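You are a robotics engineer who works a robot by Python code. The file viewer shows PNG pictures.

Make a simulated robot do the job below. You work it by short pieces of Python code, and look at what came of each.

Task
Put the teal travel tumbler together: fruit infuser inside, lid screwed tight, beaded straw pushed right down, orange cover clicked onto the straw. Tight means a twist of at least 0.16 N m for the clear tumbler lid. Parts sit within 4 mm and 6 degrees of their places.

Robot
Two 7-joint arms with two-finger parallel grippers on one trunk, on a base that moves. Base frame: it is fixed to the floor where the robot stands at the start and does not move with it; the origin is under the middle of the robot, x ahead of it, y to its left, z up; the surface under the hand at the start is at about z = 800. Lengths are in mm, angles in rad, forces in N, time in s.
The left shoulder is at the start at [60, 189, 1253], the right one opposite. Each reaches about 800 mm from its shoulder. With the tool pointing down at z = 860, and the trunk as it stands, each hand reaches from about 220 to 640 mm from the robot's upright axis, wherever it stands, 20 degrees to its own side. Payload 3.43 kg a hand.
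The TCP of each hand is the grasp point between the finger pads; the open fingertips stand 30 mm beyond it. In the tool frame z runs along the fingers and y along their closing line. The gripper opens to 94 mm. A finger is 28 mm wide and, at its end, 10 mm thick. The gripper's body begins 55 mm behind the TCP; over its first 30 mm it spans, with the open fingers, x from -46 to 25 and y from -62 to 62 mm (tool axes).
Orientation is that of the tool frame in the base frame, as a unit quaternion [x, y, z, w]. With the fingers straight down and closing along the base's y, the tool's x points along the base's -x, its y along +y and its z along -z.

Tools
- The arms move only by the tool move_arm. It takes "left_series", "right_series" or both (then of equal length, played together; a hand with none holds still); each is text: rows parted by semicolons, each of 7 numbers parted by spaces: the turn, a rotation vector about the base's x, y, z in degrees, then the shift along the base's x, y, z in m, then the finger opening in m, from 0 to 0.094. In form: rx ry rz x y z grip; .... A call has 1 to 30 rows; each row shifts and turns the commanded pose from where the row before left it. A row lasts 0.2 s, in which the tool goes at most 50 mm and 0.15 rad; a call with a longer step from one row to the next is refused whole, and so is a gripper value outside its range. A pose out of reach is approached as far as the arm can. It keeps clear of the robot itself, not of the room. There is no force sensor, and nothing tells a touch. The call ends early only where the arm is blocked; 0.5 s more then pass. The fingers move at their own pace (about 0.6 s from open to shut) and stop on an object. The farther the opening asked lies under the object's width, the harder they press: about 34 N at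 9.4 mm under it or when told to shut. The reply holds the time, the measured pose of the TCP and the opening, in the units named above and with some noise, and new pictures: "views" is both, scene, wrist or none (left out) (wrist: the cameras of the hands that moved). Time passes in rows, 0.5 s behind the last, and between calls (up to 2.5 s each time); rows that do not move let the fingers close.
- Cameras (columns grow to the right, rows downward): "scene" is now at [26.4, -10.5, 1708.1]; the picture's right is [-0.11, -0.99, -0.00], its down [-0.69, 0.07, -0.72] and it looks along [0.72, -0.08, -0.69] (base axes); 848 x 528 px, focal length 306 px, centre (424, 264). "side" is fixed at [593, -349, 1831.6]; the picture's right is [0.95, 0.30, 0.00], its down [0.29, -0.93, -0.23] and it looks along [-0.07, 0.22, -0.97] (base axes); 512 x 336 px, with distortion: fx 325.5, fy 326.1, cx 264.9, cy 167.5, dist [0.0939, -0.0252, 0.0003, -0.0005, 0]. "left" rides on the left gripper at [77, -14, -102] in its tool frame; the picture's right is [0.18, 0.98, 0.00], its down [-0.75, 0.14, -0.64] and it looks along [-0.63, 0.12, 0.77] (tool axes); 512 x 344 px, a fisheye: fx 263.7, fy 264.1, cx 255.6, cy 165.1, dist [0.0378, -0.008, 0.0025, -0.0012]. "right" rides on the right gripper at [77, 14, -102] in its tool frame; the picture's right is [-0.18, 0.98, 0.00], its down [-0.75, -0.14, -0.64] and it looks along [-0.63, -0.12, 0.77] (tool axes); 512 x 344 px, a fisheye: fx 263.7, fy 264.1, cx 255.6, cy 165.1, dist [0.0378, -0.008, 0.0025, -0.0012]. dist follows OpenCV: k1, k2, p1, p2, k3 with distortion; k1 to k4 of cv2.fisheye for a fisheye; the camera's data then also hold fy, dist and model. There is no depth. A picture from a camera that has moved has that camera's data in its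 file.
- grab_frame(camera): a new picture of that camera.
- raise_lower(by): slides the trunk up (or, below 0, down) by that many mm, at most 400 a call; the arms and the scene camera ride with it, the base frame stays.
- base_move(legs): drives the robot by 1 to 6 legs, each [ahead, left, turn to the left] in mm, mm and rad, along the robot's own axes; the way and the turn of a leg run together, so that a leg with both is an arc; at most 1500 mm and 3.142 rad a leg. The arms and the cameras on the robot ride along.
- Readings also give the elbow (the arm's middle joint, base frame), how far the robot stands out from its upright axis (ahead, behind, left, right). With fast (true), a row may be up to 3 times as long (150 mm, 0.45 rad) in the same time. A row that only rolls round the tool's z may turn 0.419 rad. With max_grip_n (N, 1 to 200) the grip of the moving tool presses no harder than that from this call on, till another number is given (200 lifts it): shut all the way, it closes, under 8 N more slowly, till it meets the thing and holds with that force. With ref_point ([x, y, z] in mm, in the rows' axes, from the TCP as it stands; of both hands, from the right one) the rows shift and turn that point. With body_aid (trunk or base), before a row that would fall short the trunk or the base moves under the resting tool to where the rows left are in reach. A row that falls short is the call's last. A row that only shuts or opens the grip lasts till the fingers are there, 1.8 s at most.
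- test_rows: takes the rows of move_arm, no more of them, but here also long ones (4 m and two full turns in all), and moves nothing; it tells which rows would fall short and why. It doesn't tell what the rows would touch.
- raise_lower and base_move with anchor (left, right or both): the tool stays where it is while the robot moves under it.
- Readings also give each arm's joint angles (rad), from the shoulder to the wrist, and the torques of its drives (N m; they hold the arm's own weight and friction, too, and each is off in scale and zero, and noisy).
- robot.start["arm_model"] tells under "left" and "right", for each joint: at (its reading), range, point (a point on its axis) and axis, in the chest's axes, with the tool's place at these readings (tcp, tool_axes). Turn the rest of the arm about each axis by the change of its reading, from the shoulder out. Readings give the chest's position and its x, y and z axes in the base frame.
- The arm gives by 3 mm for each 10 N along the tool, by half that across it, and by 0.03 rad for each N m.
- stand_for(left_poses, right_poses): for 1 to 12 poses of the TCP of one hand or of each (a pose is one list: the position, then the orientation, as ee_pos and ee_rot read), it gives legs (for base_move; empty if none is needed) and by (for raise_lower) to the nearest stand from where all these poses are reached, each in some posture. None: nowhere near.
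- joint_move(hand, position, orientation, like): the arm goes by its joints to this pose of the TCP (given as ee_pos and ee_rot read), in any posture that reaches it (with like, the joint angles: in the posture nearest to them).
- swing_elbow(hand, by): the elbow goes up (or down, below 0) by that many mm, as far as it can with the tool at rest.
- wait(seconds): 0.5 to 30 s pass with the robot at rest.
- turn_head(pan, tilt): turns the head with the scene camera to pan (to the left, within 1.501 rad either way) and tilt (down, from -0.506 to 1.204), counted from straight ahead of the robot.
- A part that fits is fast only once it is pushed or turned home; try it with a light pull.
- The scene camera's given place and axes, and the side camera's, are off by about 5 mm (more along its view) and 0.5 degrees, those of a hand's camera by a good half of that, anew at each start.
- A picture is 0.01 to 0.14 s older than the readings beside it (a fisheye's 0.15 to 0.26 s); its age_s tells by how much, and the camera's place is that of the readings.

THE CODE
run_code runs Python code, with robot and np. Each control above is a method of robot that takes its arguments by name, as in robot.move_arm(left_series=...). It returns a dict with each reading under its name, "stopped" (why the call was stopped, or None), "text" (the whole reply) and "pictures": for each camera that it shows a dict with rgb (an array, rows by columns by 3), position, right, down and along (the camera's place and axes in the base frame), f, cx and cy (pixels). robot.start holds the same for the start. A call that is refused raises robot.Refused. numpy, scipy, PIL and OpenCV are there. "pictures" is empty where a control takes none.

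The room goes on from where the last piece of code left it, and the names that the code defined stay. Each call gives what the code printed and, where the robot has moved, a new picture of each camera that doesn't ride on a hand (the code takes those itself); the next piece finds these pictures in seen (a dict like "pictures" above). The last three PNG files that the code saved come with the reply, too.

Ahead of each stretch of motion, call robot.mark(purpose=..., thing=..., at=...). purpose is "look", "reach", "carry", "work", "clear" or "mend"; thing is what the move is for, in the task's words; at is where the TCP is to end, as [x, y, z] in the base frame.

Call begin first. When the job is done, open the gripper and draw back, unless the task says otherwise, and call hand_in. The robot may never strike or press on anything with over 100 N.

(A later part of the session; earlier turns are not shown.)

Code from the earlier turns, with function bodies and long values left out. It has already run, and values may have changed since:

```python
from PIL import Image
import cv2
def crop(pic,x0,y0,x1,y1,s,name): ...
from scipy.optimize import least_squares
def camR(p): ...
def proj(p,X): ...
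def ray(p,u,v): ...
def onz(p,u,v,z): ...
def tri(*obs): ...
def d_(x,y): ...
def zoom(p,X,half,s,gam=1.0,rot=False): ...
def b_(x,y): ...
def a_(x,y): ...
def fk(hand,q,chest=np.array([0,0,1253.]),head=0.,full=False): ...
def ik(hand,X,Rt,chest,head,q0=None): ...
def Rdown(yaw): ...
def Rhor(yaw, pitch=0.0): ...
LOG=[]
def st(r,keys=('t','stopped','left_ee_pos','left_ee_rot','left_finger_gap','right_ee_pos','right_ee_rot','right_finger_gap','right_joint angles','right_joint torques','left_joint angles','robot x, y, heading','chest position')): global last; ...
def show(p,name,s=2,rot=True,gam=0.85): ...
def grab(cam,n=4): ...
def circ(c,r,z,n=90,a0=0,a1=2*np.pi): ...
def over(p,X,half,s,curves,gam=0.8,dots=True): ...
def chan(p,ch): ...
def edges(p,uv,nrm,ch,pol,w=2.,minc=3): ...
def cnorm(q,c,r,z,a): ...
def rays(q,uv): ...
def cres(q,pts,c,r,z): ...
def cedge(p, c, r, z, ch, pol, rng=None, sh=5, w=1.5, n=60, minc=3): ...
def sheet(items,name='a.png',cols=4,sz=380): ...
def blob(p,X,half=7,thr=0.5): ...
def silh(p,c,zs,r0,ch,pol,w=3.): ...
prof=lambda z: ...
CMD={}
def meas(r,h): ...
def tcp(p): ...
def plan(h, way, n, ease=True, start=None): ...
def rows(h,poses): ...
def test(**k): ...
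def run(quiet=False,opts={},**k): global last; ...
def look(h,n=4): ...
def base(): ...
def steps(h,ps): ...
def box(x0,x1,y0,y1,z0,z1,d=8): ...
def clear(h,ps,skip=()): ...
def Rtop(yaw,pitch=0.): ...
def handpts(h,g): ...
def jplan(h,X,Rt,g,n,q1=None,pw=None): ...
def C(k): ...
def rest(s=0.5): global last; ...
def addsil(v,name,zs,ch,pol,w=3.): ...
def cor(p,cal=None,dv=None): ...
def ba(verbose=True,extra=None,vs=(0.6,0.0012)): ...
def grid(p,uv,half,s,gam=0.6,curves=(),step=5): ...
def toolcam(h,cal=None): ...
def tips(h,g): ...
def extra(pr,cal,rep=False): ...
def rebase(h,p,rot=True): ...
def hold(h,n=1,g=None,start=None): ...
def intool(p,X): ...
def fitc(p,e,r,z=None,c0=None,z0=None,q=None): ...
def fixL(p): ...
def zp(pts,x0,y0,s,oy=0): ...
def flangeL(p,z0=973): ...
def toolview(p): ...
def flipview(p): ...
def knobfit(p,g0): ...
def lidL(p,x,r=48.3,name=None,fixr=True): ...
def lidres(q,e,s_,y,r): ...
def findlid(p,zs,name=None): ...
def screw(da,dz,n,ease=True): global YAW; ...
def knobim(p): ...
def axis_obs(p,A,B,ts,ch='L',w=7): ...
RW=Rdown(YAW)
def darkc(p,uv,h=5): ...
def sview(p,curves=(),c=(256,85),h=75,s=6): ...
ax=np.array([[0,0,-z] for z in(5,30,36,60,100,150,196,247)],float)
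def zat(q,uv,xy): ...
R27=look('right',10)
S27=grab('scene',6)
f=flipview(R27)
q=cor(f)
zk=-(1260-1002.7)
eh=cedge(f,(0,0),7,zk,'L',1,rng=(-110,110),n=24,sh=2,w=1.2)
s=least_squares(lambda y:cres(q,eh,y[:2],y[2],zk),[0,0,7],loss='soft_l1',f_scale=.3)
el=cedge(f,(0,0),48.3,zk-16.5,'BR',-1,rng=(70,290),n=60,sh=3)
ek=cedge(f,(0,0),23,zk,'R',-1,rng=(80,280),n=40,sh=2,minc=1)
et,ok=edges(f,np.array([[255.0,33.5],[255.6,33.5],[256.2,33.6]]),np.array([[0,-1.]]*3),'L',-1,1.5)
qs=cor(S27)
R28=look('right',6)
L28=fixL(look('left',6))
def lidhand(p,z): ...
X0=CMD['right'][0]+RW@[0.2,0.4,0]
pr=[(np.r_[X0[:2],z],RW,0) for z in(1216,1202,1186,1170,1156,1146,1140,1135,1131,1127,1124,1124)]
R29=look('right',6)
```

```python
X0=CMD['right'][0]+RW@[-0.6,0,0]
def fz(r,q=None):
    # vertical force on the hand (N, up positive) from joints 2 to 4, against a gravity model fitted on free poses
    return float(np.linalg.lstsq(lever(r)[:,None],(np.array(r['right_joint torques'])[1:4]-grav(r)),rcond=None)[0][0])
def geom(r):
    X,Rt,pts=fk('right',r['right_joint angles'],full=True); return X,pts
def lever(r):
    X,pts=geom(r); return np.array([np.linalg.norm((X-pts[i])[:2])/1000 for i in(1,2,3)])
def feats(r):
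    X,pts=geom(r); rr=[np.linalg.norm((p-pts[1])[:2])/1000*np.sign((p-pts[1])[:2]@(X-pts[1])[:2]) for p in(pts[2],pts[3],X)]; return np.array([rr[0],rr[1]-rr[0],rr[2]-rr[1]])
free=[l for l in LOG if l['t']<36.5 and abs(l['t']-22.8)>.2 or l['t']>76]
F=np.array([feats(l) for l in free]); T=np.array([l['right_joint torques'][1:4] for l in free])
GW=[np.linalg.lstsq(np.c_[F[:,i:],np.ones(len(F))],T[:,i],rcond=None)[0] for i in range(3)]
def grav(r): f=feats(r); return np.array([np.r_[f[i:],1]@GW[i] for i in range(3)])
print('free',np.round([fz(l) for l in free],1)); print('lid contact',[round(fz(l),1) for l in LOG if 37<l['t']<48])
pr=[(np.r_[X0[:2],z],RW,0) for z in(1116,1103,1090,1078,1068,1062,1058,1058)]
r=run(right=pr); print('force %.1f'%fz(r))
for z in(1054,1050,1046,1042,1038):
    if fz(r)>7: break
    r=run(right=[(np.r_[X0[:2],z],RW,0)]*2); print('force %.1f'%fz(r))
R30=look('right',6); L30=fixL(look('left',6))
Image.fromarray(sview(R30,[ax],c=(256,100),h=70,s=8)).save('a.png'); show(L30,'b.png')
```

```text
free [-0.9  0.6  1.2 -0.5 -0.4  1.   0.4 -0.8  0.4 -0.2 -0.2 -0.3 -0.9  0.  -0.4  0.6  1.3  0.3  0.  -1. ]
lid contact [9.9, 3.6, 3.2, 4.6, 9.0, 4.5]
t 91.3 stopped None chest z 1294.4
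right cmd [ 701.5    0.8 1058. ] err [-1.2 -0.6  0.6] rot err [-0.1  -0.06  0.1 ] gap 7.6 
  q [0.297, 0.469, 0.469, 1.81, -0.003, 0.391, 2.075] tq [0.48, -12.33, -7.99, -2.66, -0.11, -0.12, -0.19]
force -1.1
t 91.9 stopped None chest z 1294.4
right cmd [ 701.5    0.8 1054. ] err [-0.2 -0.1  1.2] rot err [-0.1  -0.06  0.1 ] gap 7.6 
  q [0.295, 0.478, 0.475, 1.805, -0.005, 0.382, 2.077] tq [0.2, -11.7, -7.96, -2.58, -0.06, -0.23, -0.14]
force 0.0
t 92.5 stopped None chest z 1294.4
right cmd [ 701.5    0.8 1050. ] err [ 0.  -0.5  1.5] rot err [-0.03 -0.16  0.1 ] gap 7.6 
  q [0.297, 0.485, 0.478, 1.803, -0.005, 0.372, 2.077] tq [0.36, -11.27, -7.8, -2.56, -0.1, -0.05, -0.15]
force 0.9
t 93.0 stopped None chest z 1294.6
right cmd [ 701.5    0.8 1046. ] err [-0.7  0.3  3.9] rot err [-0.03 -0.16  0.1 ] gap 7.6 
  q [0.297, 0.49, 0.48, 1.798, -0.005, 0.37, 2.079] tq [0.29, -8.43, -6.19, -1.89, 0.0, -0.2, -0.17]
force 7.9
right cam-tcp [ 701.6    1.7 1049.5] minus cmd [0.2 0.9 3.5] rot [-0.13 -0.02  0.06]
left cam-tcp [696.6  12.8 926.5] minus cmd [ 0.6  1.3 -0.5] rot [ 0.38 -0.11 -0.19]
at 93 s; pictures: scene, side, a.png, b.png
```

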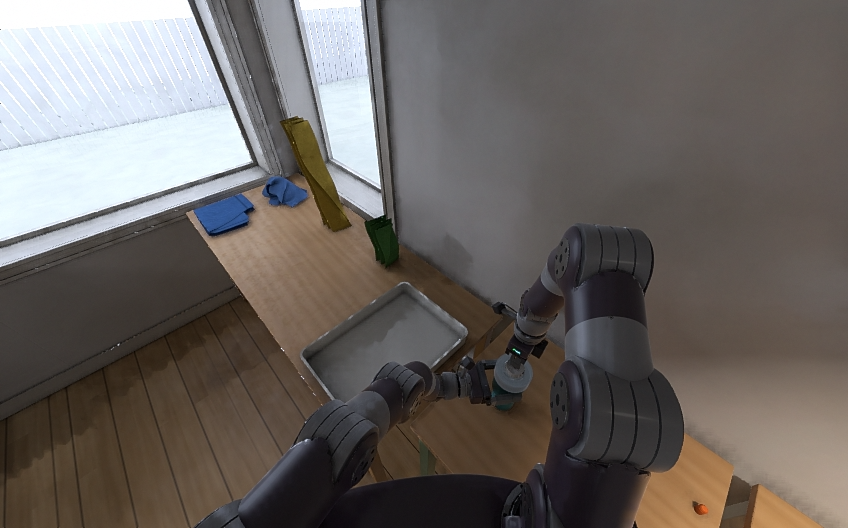

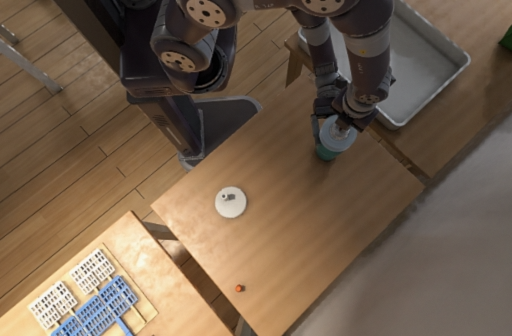

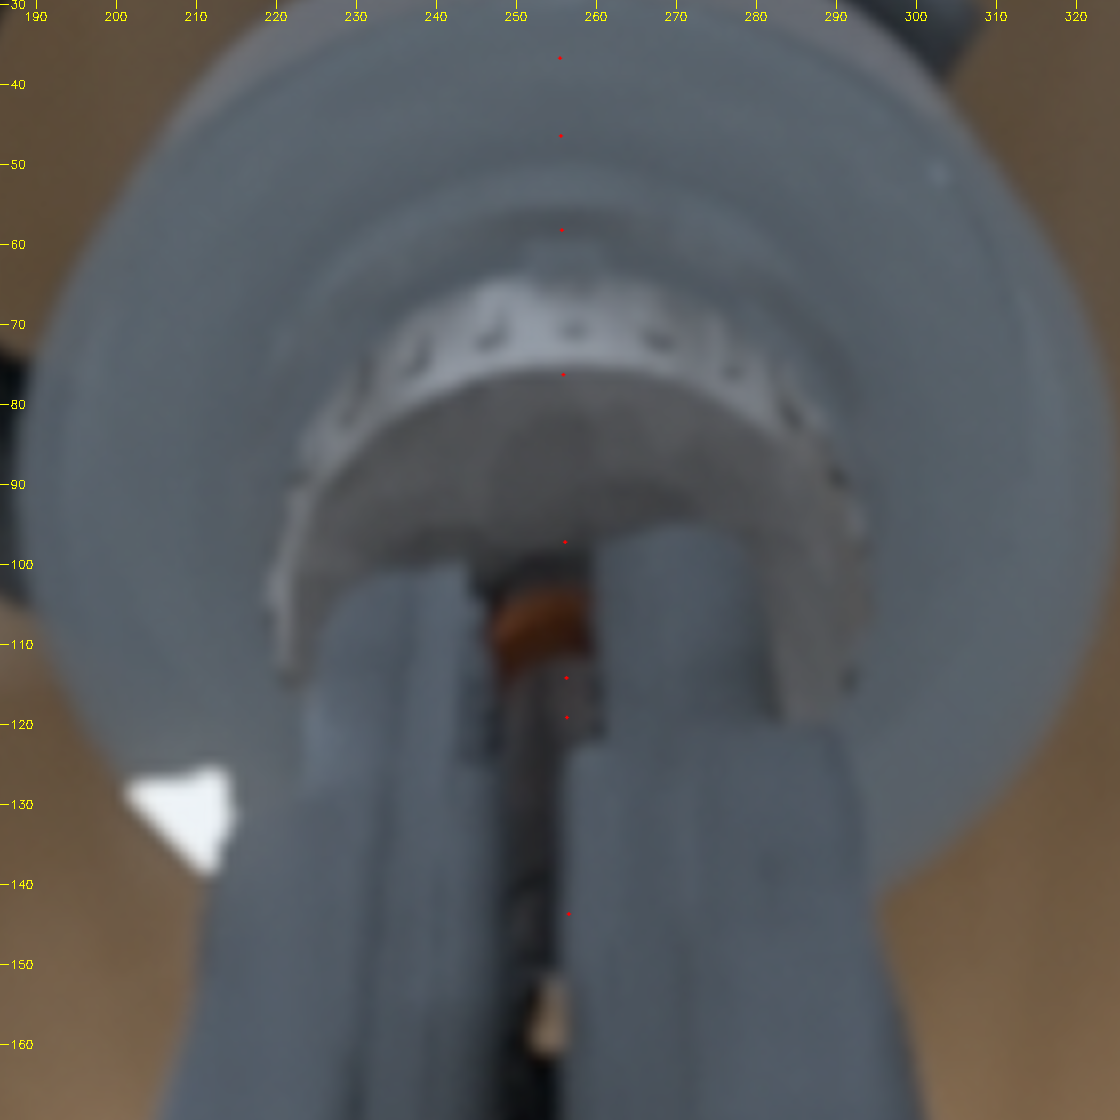

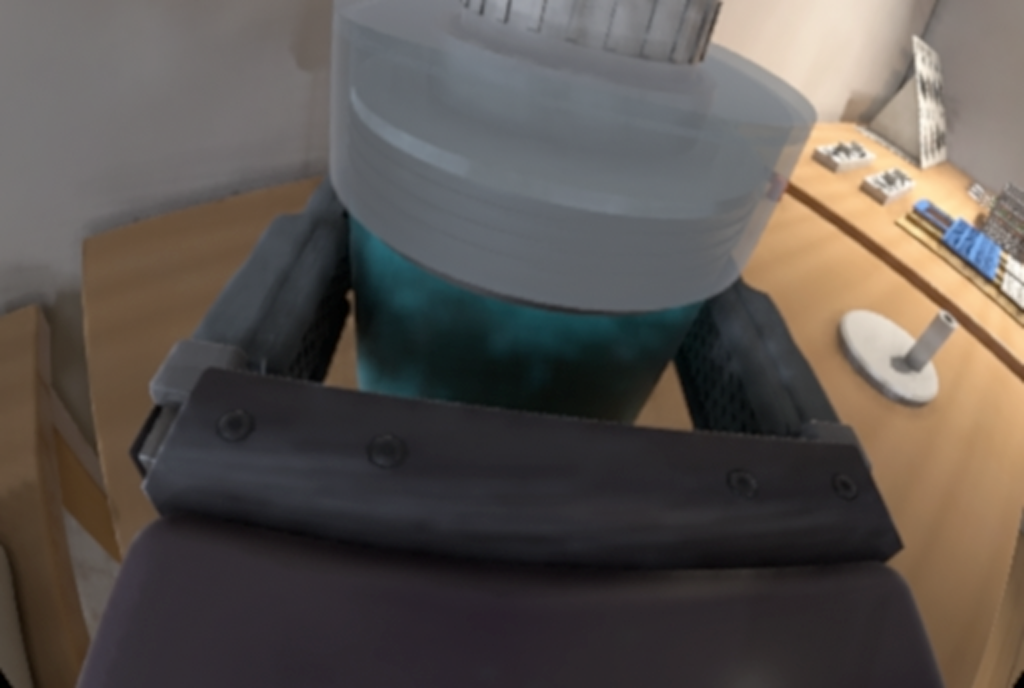

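```python
def knobhand(p,z0):
    f=flipview(p); x=np.array([0,0,z0-16.5])
    for sh in(4,0):
        el=np.vstack([cedge(f,x[:2],48.3,x[2],'BR',-1,rng=(65,130),n=25,sh=sh),cedge(f,x[:2],48.3,x[2],'BR',-1,rng=(-130,-65),n=25,sh=sh)]); x,_=fitc(f,el,48.3,None,x[:2],x[2])
    e=cedge(f,x[:2],23,x[2]+16.5,'B',-1,rng=(-50,50),n=20,sh=2); y=fitc(f,e,23.1,None,x[:2],x[2]+16.5)
    t,_=edges(f,np.array([[256.,np.interp(256,np.sort(e[:,0]),e[np.argsort(e[:,0]),1])]]),np.array([[0,-1.]]),'B',1,1.5)
    print('lid top',x,'knob near edge row %.2f'%t[0,1]); return x
knobhand(R30,-46)
r=run(right=[(np.r_[X0[:2],z],RW,0) for z in(1044,1042,1042)]); print('force %.1f'%fz(r))
R31=look('right',6); knobhand(R31,-46)
Image.fromarray(np.hstack([sview(R30,c=(256,115),h=50,s=8),sview(R31,c=(256,115),h=50,s=8)])).save('a.png')
```

```text
lid top [  0.78   0.04 -61.08] knob near edge row 74.12
t 93.9 stopped None chest z 1294.8
right cmd [ 701.5    0.8 1042. ] err [-1.  -0.9  7.3] rot err [-0.03 -0.16  0.01] gap 7.6 
  q [0.297, 0.494, 0.48, 1.796, -0.003, 0.368, 2.075] tq [0.38, -4.86, -3.18, -0.96, -0.07, -0.4, -0.13]
force 18.0
right cam-tcp [ 701.7    1.7 1048.9] minus cmd [0.3 0.9 6.9] rot [-0.09 -0.09  0.04]
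lid top [  1.18  -0.27 -60.77] knob near edge row 70.48
at 94 s; pictures: scene, side, a.png
```

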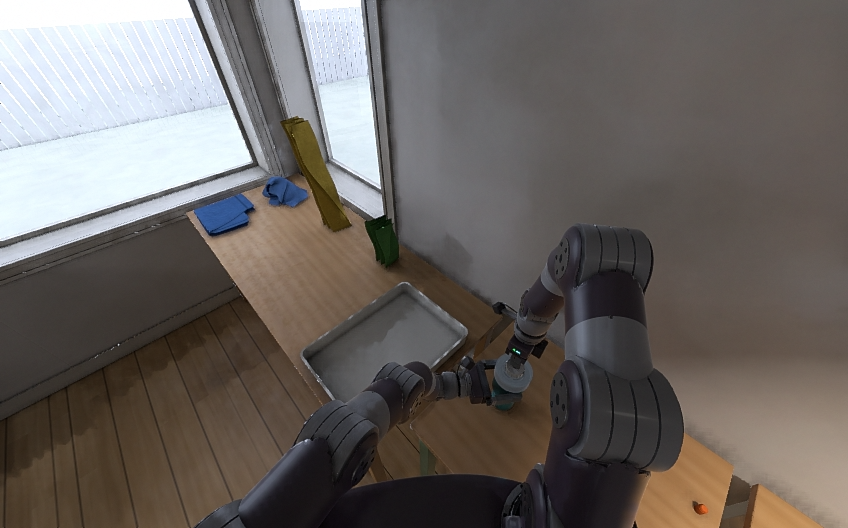

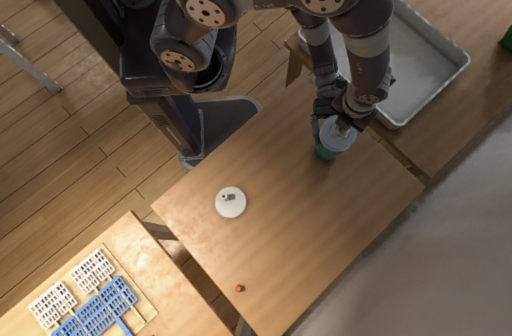

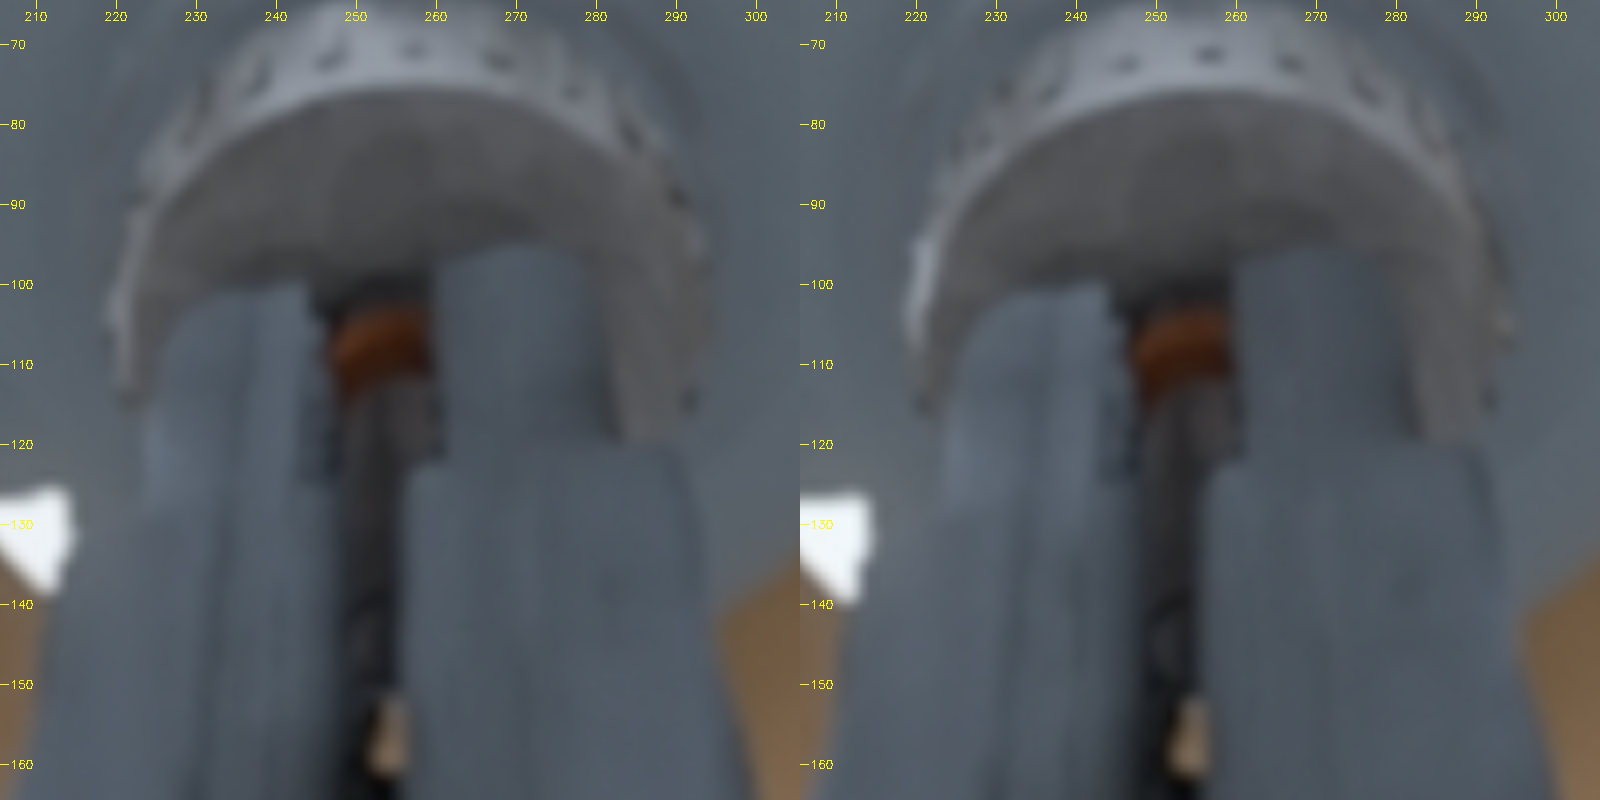

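```python
r=run(right=[(np.r_[X0[:2],z],RW,0) for z in(1046,1049,1050.5,1050.5)]); print('force %.1f'%fz(r))
R32=look('right',6); knobhand(R32,-46)
Image.fromarray(np.hstack([sview(R31,c=(256,115),h=50,s=8),sview(R32,c=(256,115),h=50,s=8)])).save('a.png')
```

```text
t 94.8 stopped None chest z 1293.9
right cmd [ 701.5    0.8 1050.5] err [-1.  -1.9 -0.3] rot err [ 0.06 -0.1   0.01] gap 7.7 
  q [0.3, 0.485, 0.482, 1.803, 0.002, 0.368, 2.066] tq [0.86, -12.41, -7.49, -1.8, -0.11, -0.09, -0.17]
force -0.1
right cam-tcp [ 700.8    1.  1049. ] minus cmd [-0.7  0.2 -1.5] rot [ 0.07 -0.01  0.14]
lid top [  0.78   0.15 -60.67] knob near edge row 73.61
at 95 s; pictures: scene, side, a.png
```

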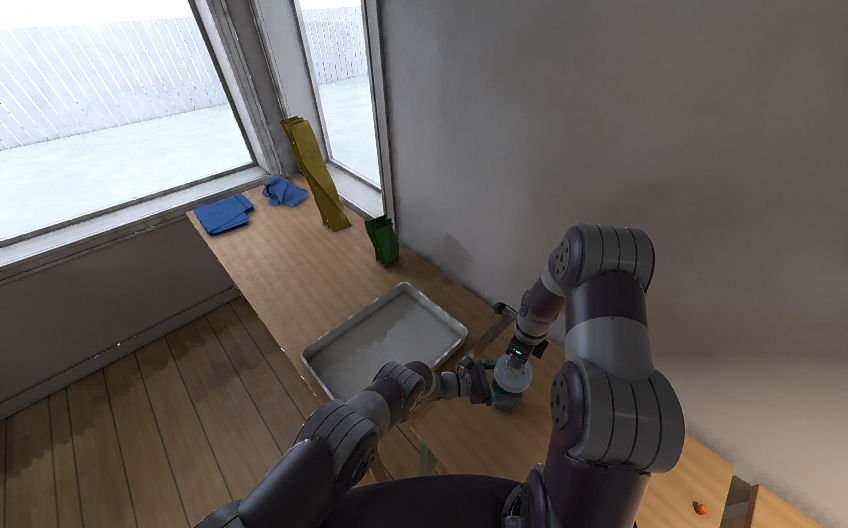

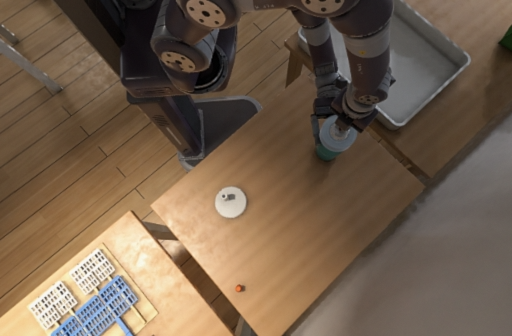

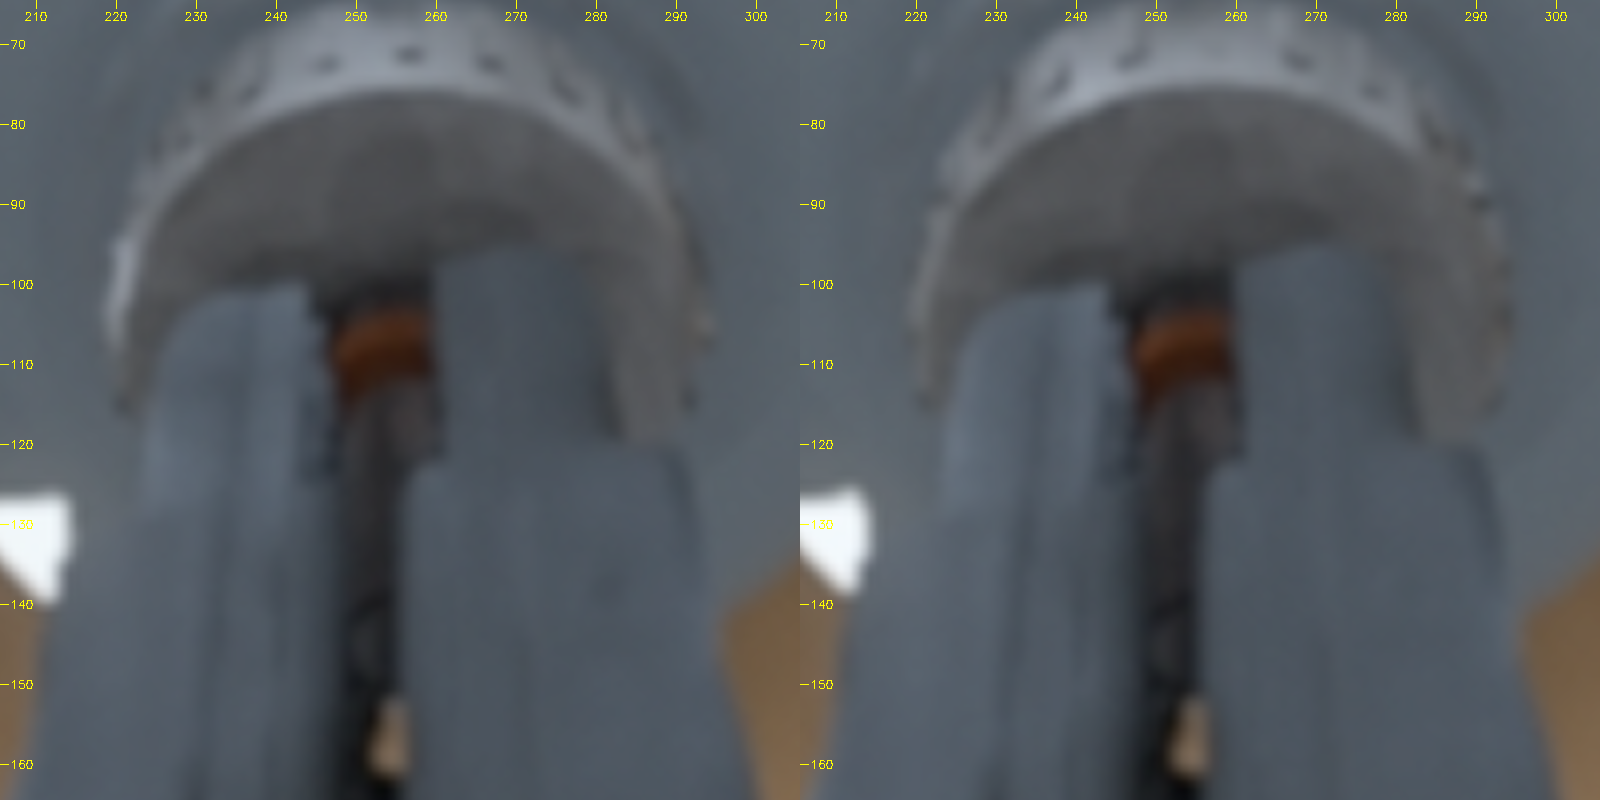

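```python
r=run(right=[(np.r_[X0[:2],z],RW,0) for z in(1052.5,1052.5)]); print('force %.1f'%fz(r))
R33=look('right',6); knobhand(R33,-46)
def shift(a,b,box):
    x0,y0,x1,y1=box; A=a['rgbf'].mean(2).astype(np.float32); B=b['rgbf'].mean(2).astype(np.float32)
    W=np.array([[1,0,x0],[0,1,y0]],np.float32); _,W=cv2.findTransformECC(A[y0:y1,x0:x1],B,W,cv2.MOTION_TRANSLATION,(3,100,1e-5),None,1); return (W[:,2]-[x0,y0]).round(2)
for nm,p in(('8N',R30),('18N',R31),('0N',R32),('pull',R33)): print(nm,'knob shift',shift(R32,p,(225,68,290,90)),'bead shift',shift(R32,p,(247,104,260,118)))
Image.fromarray(np.hstack([sview(R32,c=(256,115),h=50,s=8),sview(R33,c=(256,115),h=50,s=8)])).save('a.png')
```

```text
t 95.5 stopped None chest z 1294.1
right cmd [ 701.5    0.8 1052.5] err [-2.5 -1.9  1. ] rot err [-0.03 -0.16  0.01] gap 7.7 
  q [0.3, 0.478, 0.48, 1.808, 0.0, 0.37, 2.068] tq [0.18, -11.3, -7.85, -2.49, -0.19, 0.15, -0.15]
force 0.8
right cam-tcp [ 700.7    1.3 1052.3] minus cmd [-0.8  0.5 -0.2] rot [-0.02 -0.11  0.04]
lid top [ -0.08   0.5  -63.56] knob near edge row 70.87
8N knob shift [0.09 0.05] bead shift [-0.05 -0.74]
18N knob shift [-0.07  0.52] bead shift [ 0.05 -0.18]
0N knob shift [0. 0.] bead shift [0. 0.]
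pull knob shift [ 0.82 -3.02] bead shift [ 0.12 -0.15]
at 96 s; pictures: scene, side, a.png
```

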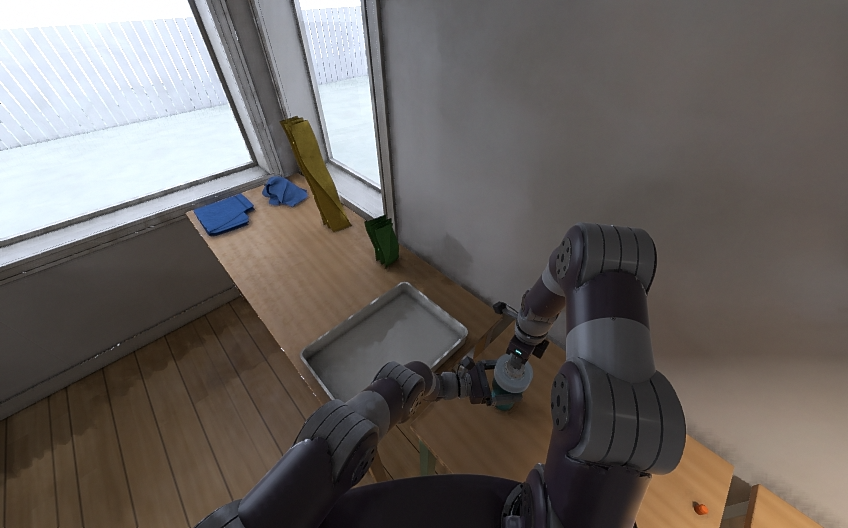

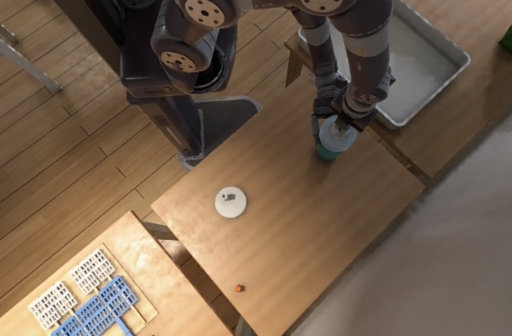

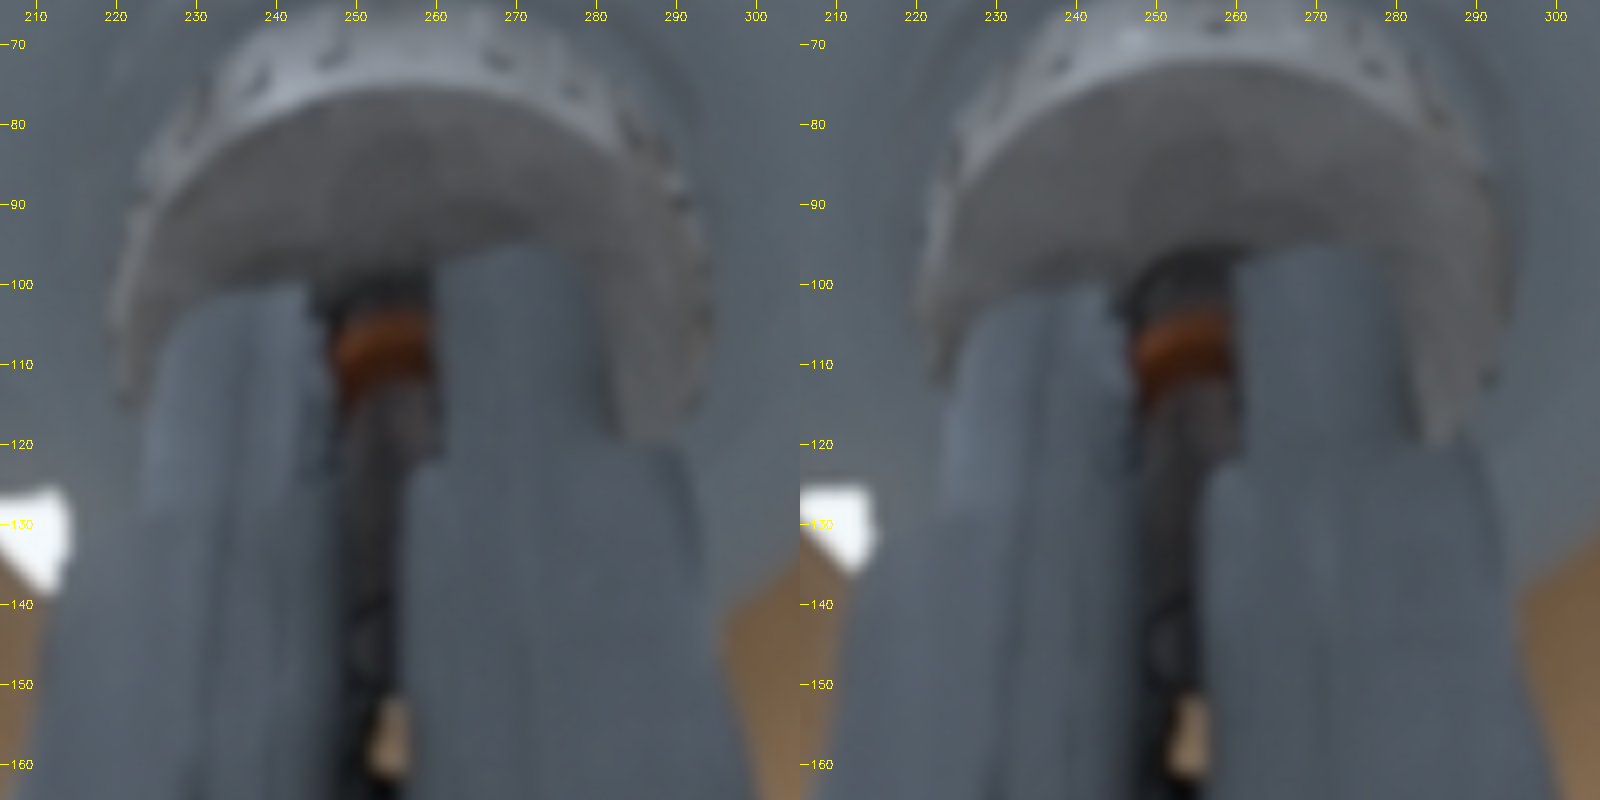

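```python
robot.mark(purpose='work',thing='beaded straw',at=[701,1,1049])
r=run(right=[(np.r_[X0[:2],z],RW,0) for z in(1060,1073,1084,1088,1084,1073,1062,1056,1052.5,1052.5)]); print('force %.1f'%fz(r))
R34=grab('right',6); print('free at 1052.5',shift(R32,R34,(225,68,290,90))); knobhand(R34,-48)
r=run(right=[(np.r_[X0[:2],z],RW,0) for z in(1049,1046,1043.5,1043.5)]); print('force %.1f'%fz(r))
R35=grab('right',6); print('pressed',shift(R32,R35,(225,68,290,90))); knobhand(R35,-46)
r=run(right=[(np.r_[X0[:2],z],RW,0) for z in(1047,1049.5,1050.5,1050.5)]); print('force %.1f'%fz(r))
R36=look('right',6); print('light pull',shift(R32,R36,(225,68,290,90))); knobhand(R36,-46)
```

```text
t 97.6 stopped None chest z 1294.1
right cmd [ 701.5    0.8 1052.5] err [ 0.  -1.1  1.8] rot err [-0.1  -0.06  0.01] gap 7.7 
  q [0.298, 0.478, 0.48, 1.803, -0.003, 0.377, 2.073] tq [0.94, -12.35, -7.95, -2.02, -0.15, -0.1, -0.17]
force -0.7
free at 1052.5 [ 0.86 -3.81]
lid top [  0.25   0.45 -66.91] knob near edge row 66.07
t 98.5 stopped None chest z 1293.5
right cmd [ 701.5    0.8 1043.5] err [-0.3 -1.   6.5] rot err [-0.19 -0.13  0.01] gap 7.8 
  q [0.297, 0.492, 0.483, 1.792, -0.007, 0.37, 2.079] tq [0.75, -7.07, -4.7, -1.38, 0.05, -0.36, -0.19]
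force 12.3
pressed [-0.03  0.15]
lid top [  0.58   0.14 -60.39] knob near edge row 73.99
t 99.6 stopped None chest z 1294.5
right cmd [ 701.5    0.8 1050.5] err [ 0.2 -1.1  2. ] rot err [-0.1  -0.06  0.01] gap 7.7 
  q [0.297, 0.482, 0.483, 1.801, -0.003, 0.372, 2.075] tq [0.43, -11.62, -7.98, -2.58, -0.18, -0.08, -0.15]
force 0.1
right cam-tcp [ 701.4    0.9 1052.3] minus cmd [-0.   0.1  1.8] rot [-0.06  0.01  0.11]
light pull [ 0.2 -0.7]
lid top [  0.49   0.53 -61.49] knob near edge row 72.94
at 100 s; pictures: scene, side
```

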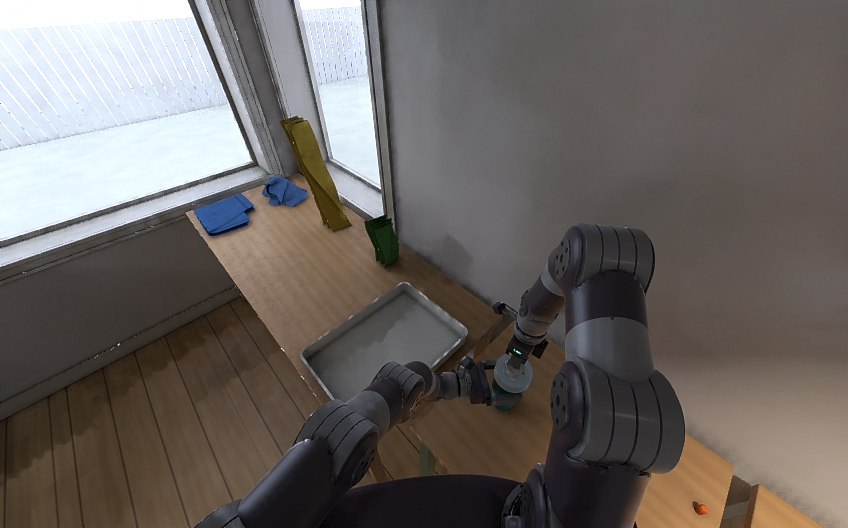

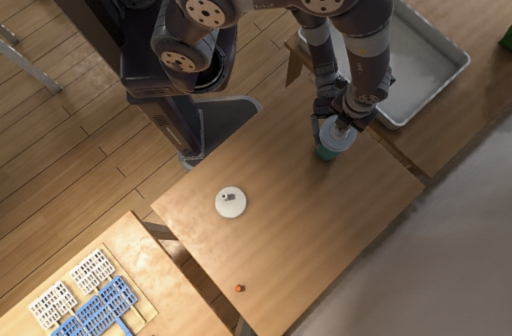

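```python
f0=flipview(R32); q0=cor(f0); x0=np.array([0.8,0.15,-60.8])
def lidedges(p,x):
    f=flipview(p)
    el=np.vstack([cedge(f,x[:2],48.3,x[2],'BR',-1,rng=(62,125),n=40,sh=0,w=2.5),cedge(f,x[:2],48.3,x[2],'BR',-1,rng=(-125,-75),n=40,sh=0,w=2.5)])
    ek=cedge(f,x[:2],23,x[2]+16.5,'B',-1,rng=(-35,35),n=30,sh=0,w=2.5)
    return el,ek
def gflow(a,b,box):
    return shift(a,b,box)
for nm,p,g in(('1046 8N',R30,0),('1042 18N',R31,0),('1050.5 a',R32,0),('1052.5 up',R33,1),('1052.5 down',R34,1),('1043.5',R35,0),('1050.5 b',R36,0)):
    x=x0+(np.array([-.8,.3,-3]) if g else 0)
    for it in range(2):
        el,ek=lidedges(p,x); s=least_squares(lambda y:np.r_[cres(q0,el,y[:2],48.3,y[2]),cres(q0,ek,y[:2],23.1,y[2]+16.5)],x,loss='soft_l1',f_scale=.2); x=s.x
    out=[]
    for bx in((20,60,110,150),(380,20,480,110)):
        try: out.append(gflow(R32,p,bx))
        except Exception as e_: out.append(None)
    print(nm,x,len(el),len(ek),'background',out)
show(R36,'a.png')
```

```text
Traceback (most recent call last):
  File "code68", line 13, in <module>
    el,ek=lidedges(p,x); s=least_squares(lambda y:np.r_[cres(q0,el,y[:2],48.3,y[2]),cres(q0,ek,y[:2],23.1,y[2]+16.5)],x,loss='soft_l1',f_scale=.2); x=s.x
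                           ~~~~~~~~~~~~~^^^^^^^^^^^^^^^^^^^^^^^^^^^^^^^^^^^^^^^^^^^^^^^^^^^^^^^^^^^^^^^^^^^^^^^^^^^^^^^^^^^^^^^^^^^^^^^^^^^^^^^^^^
  File "code68", line 13, in <lambda>
    el,ek=lidedges(p,x); s=least_squares(lambda y:np.r_[cres(q0,el,y[:2],48.3,y[2]),cres(q0,ek,y[:2],23.1,y[2]+16.5)],x,loss='soft_l1',f_scale=.2); x=s.x
                                                                                    ~~~~^^^^^^^^^^^^^^^^^^^^^^^^^^^^
  File "code8", line 38, in cres
    d=rays(q,pts); o=q['position']; X=o+d*((z-o[2])/d[:,2])[:,None]
  File "code8", line 33, in rays
    if m=='fisheye': xy=cv2.fisheye.undistortPoints(pt,K,np.array(q['dist'],float))[0]
                        ~~~~~~~~~~~~~~~~~~~~~~~~~~~~~~~~~~~~~~~~~~~~~~~~~~~~~~~~~~~^^^
TypeError: 'NoneType' object is not subscriptable
at 100 s; pictures: none, as the robot has not moved
```

```python
def lidedges(p,x):
    f=flipview(p)
    el=np.vstack([cedge(f,x[:2],48.3,x[2],'BR',-1,rng=(62,125),n=40,sh=0,w=2.5),cedge(f,x[:2],48.3,x[2],'BR',-1,rng=(-125,-75),n=40,sh=0,w=2.5)])
    ek=cedge(f,x[:2],23,x[2]+16.5,'B',1,rng=(-35,35),n=30,sh=0,w=3)
    return el,ek
for nm,p,g in(('1046 8N',R30,0),('1042 18N',R31,0),('1050.5 a',R32,0),('1052.5 up',R33,1),('1052.5 down',R34,1),('1043.5',R35,0),('1050.5 b',R36,0)):
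    x=x0+(np.array([-.8,.3,-3]) if g else 0)
    for it in range(2):
        el,ek=lidedges(p,x); s=least_squares(lambda y:np.r_[cres(q0,el,y[:2],48.3,y[2]),cres(q0,ek,y[:2],23.1,y[2]+16.5)],x,loss='soft_l1',f_scale=.2); x=s.x
    out=[]
    for bx in((20,60,110,150),(380,20,480,110)):
        try: out.append(gflow(R32,p,bx))
        except Exception as e_: out.append(None)
    print(nm,x,len(el),len(ek),'background',out)
show(R36,'a.png')
```

```text
1046 8N [  0.92   0.08 -61.26] 77 30 background [array([ 0.01, -0.02]), array([-0.2 , -0.21])]
1042 18N [  1.01  -0.25 -60.72] 80 30 background [array([-0.43,  0.55]), array([-0.41, -0.27])]
1050.5 a [  0.74   0.19 -60.71] 77 30 background [array([0., 0.]), array([0., 0.])]
1052.5 up [ -0.12   0.54 -63.63] 77 30 background [array([ 0.53, -0.66]), array([-0.86, -0.74])]
1052.5 down [  0.35   0.46 -67.07] 78 30 background [array([ 1.6 , -1.79]), array([-1.18, -5.81])]
1043.5 [  0.74   0.15 -60.58] 76 30 background [array([-0.38,  0.38]), array([-0.26, -0.21])]
1050.5 b [  0.6    0.55 -61.61] 74 30 background [array([ 0.21, -0.36]), array([-0.14, -0.2 ])]
at 100 s; pictures: a.png
```

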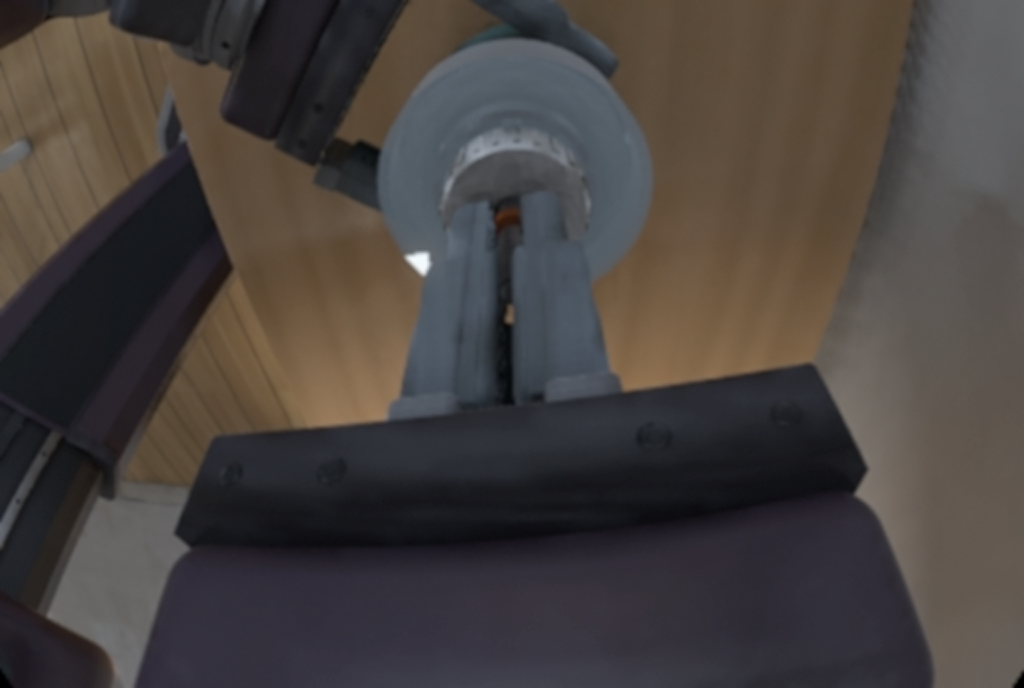

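```python
def lidfit(p,x):
    x=np.array(x,float)
    for it in range(3):
        el,ek=lidedges(p,x); x=least_squares(lambda y:np.r_[cres(q0,el,y[:2],48.3,y[2]),cres(q0,ek,y[:2],23.1,y[2]+16.5)],x,loss='soft_l1',f_scale=.2).x
    return x
r=rest(0.6); print('force %.1f'%fz(r),r['right_joint torques']); R37=look('right',6); print(lidfit(R37,x0+[0,0,-1]),shift(R32,R37,(225,68,290,90)))
```

```text
force 0.0 [0.44, -11.62, -8.12, -2.4, -0.12, -0.07, -0.14]
right cam-tcp [ 701.5    1.  1052.3] minus cmd [0.1 0.2 1.8] rot [-0.06  0.01  0.11]
[  0.81   0.46 -62.53] [-0.04 -0.86]
at 100 s; pictures: scene, side
```

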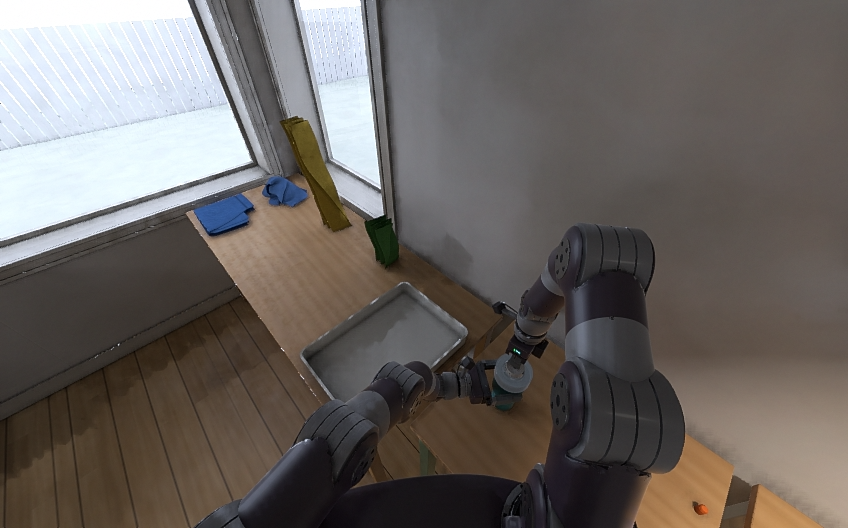

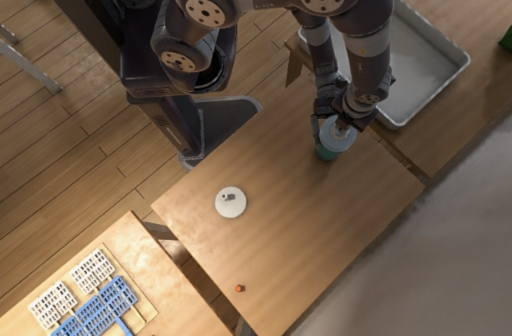

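```python
r=run(right=[(np.r_[X0[:2],z],RW,0) for z in(1058,1071,1083,1088,1083,1071,1060,1053,1049,1046,1043,1040,1040,1040)],opts=dict(max_grip_n=40)); print('force %.1f'%fz(r))
R38=grab('right',6); print(lidfit(R38,x0),'bead',shift(R32,R38,(247,104,260,118)))
r=run(right=[(np.r_[X0[:2],z],RW,0) for z in(1038,1036.5,1036.5,1036.5)]); print('force %.1f'%fz(r))
R39=grab('right',6); print(lidfit(R39,x0),'bead',shift(R32,R39,(247,104,260,118)))
Image.fromarray(np.hstack([sview(R38,c=(256,115),h=50,s=8),sview(R39,c=(256,115),h=50,s=8)])).save('a.png')
```

```text
t 103.1 stopped None chest z 1295.0
right cmd [ 701.5    0.8 1040. ] err [-0.5 -1.5  8.4] rot err [-0.1  -0.06  0.01] gap 8.0 
  q [0.298, 0.496, 0.487, 1.785, -0.002, 0.372, 2.07] tq [0.44, -4.05, -2.15, -0.21, -0.07, -0.62, -0.18]
force 21.0
[  0.9   -0.75 -60.18] bead [-0.4   0.02]
t 104.0 stopped None chest z 1294.9
right cmd [ 701.5    0.8 1036.5] err [-0.1 -1.  10.5] rot err [ 0.03 -0.25  0.17] gap 8.1 
  q [0.298, 0.499, 0.489, 1.784, -0.002, 0.367, 2.072] tq [0.31, -1.63, -0.33, -0.1, -0.02, -0.62, -0.24]
force 27.2
[  1.08  -0.66 -58.65] bead [-0.81  1.54]
at 104 s; pictures: scene, side, a.png
```

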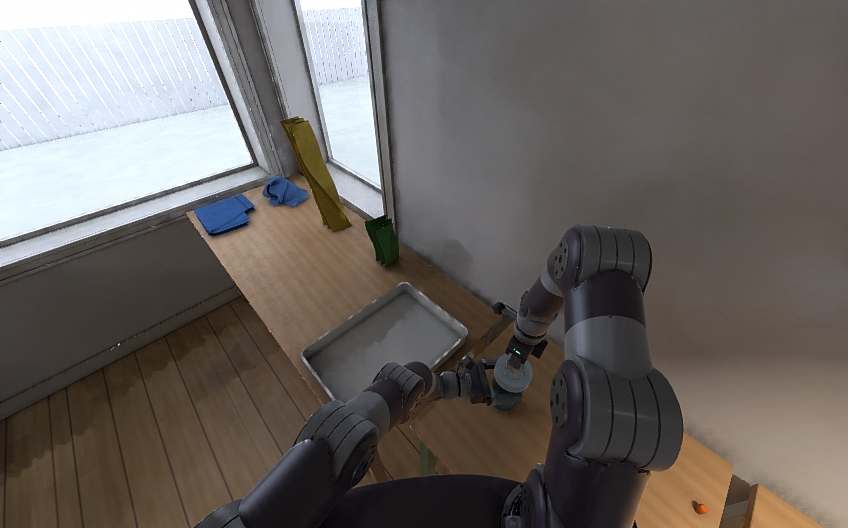

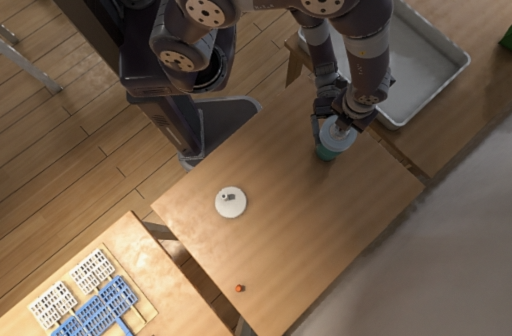

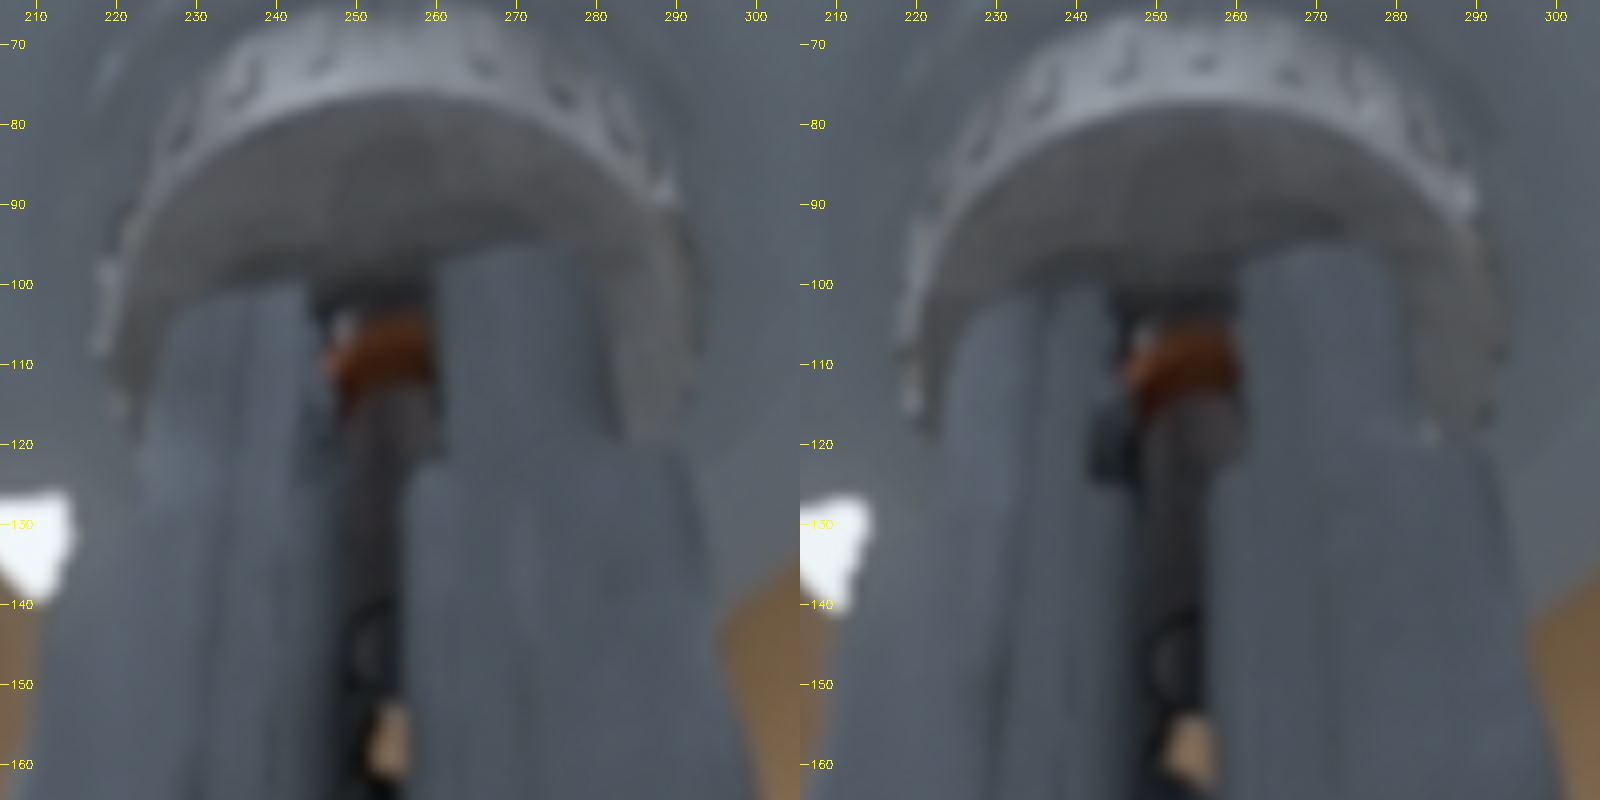

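```python
robot.mark(purpose='clear',thing='beaded straw',at=[701,1,1092])
pr=[(np.r_[X0[:2],z],RW,0) for z in(1041,1045,1046)]+[(np.r_[X0[:2],1046],RW,30)]*2+[(np.r_[X0[:2],z],RW,34) for z in(1051,1063,1077,1088,1092,1092,1092,1092)]
r=run(right=pr); R40=look('right',8); S40=grab('scene',6)
Image.fromarray(sview(R40,[ax],c=(256,85),h=60,s=9)).save('a.png')
qs=cor(S40); Image.fromarray(grid(qs,proj(qs,(700.5,2,1015))[0],22,20,0.8)).save('b.png')
```

```text
t 106.9 stopped None chest z 1294.0
right cmd [ 701.5    0.8 1092. ] err [-0.3 -2.6  2.3] rot err [ 0.16 -0.03  0.01] gap 33.7 
  q [0.302, 0.382, 0.442, 1.836, 0.007, 0.476, 2.061] tq [0.58, -11.05, -8.11, -2.93, -0.1, -0.08, -0.17]
right cam-tcp [ 701.9    1.  1094. ] minus cmd [0.4 0.2 2. ] rot [ 0.09 -0.02  0.1 ]
at 107 s; pictures: scene, side, a.png, b.png
```

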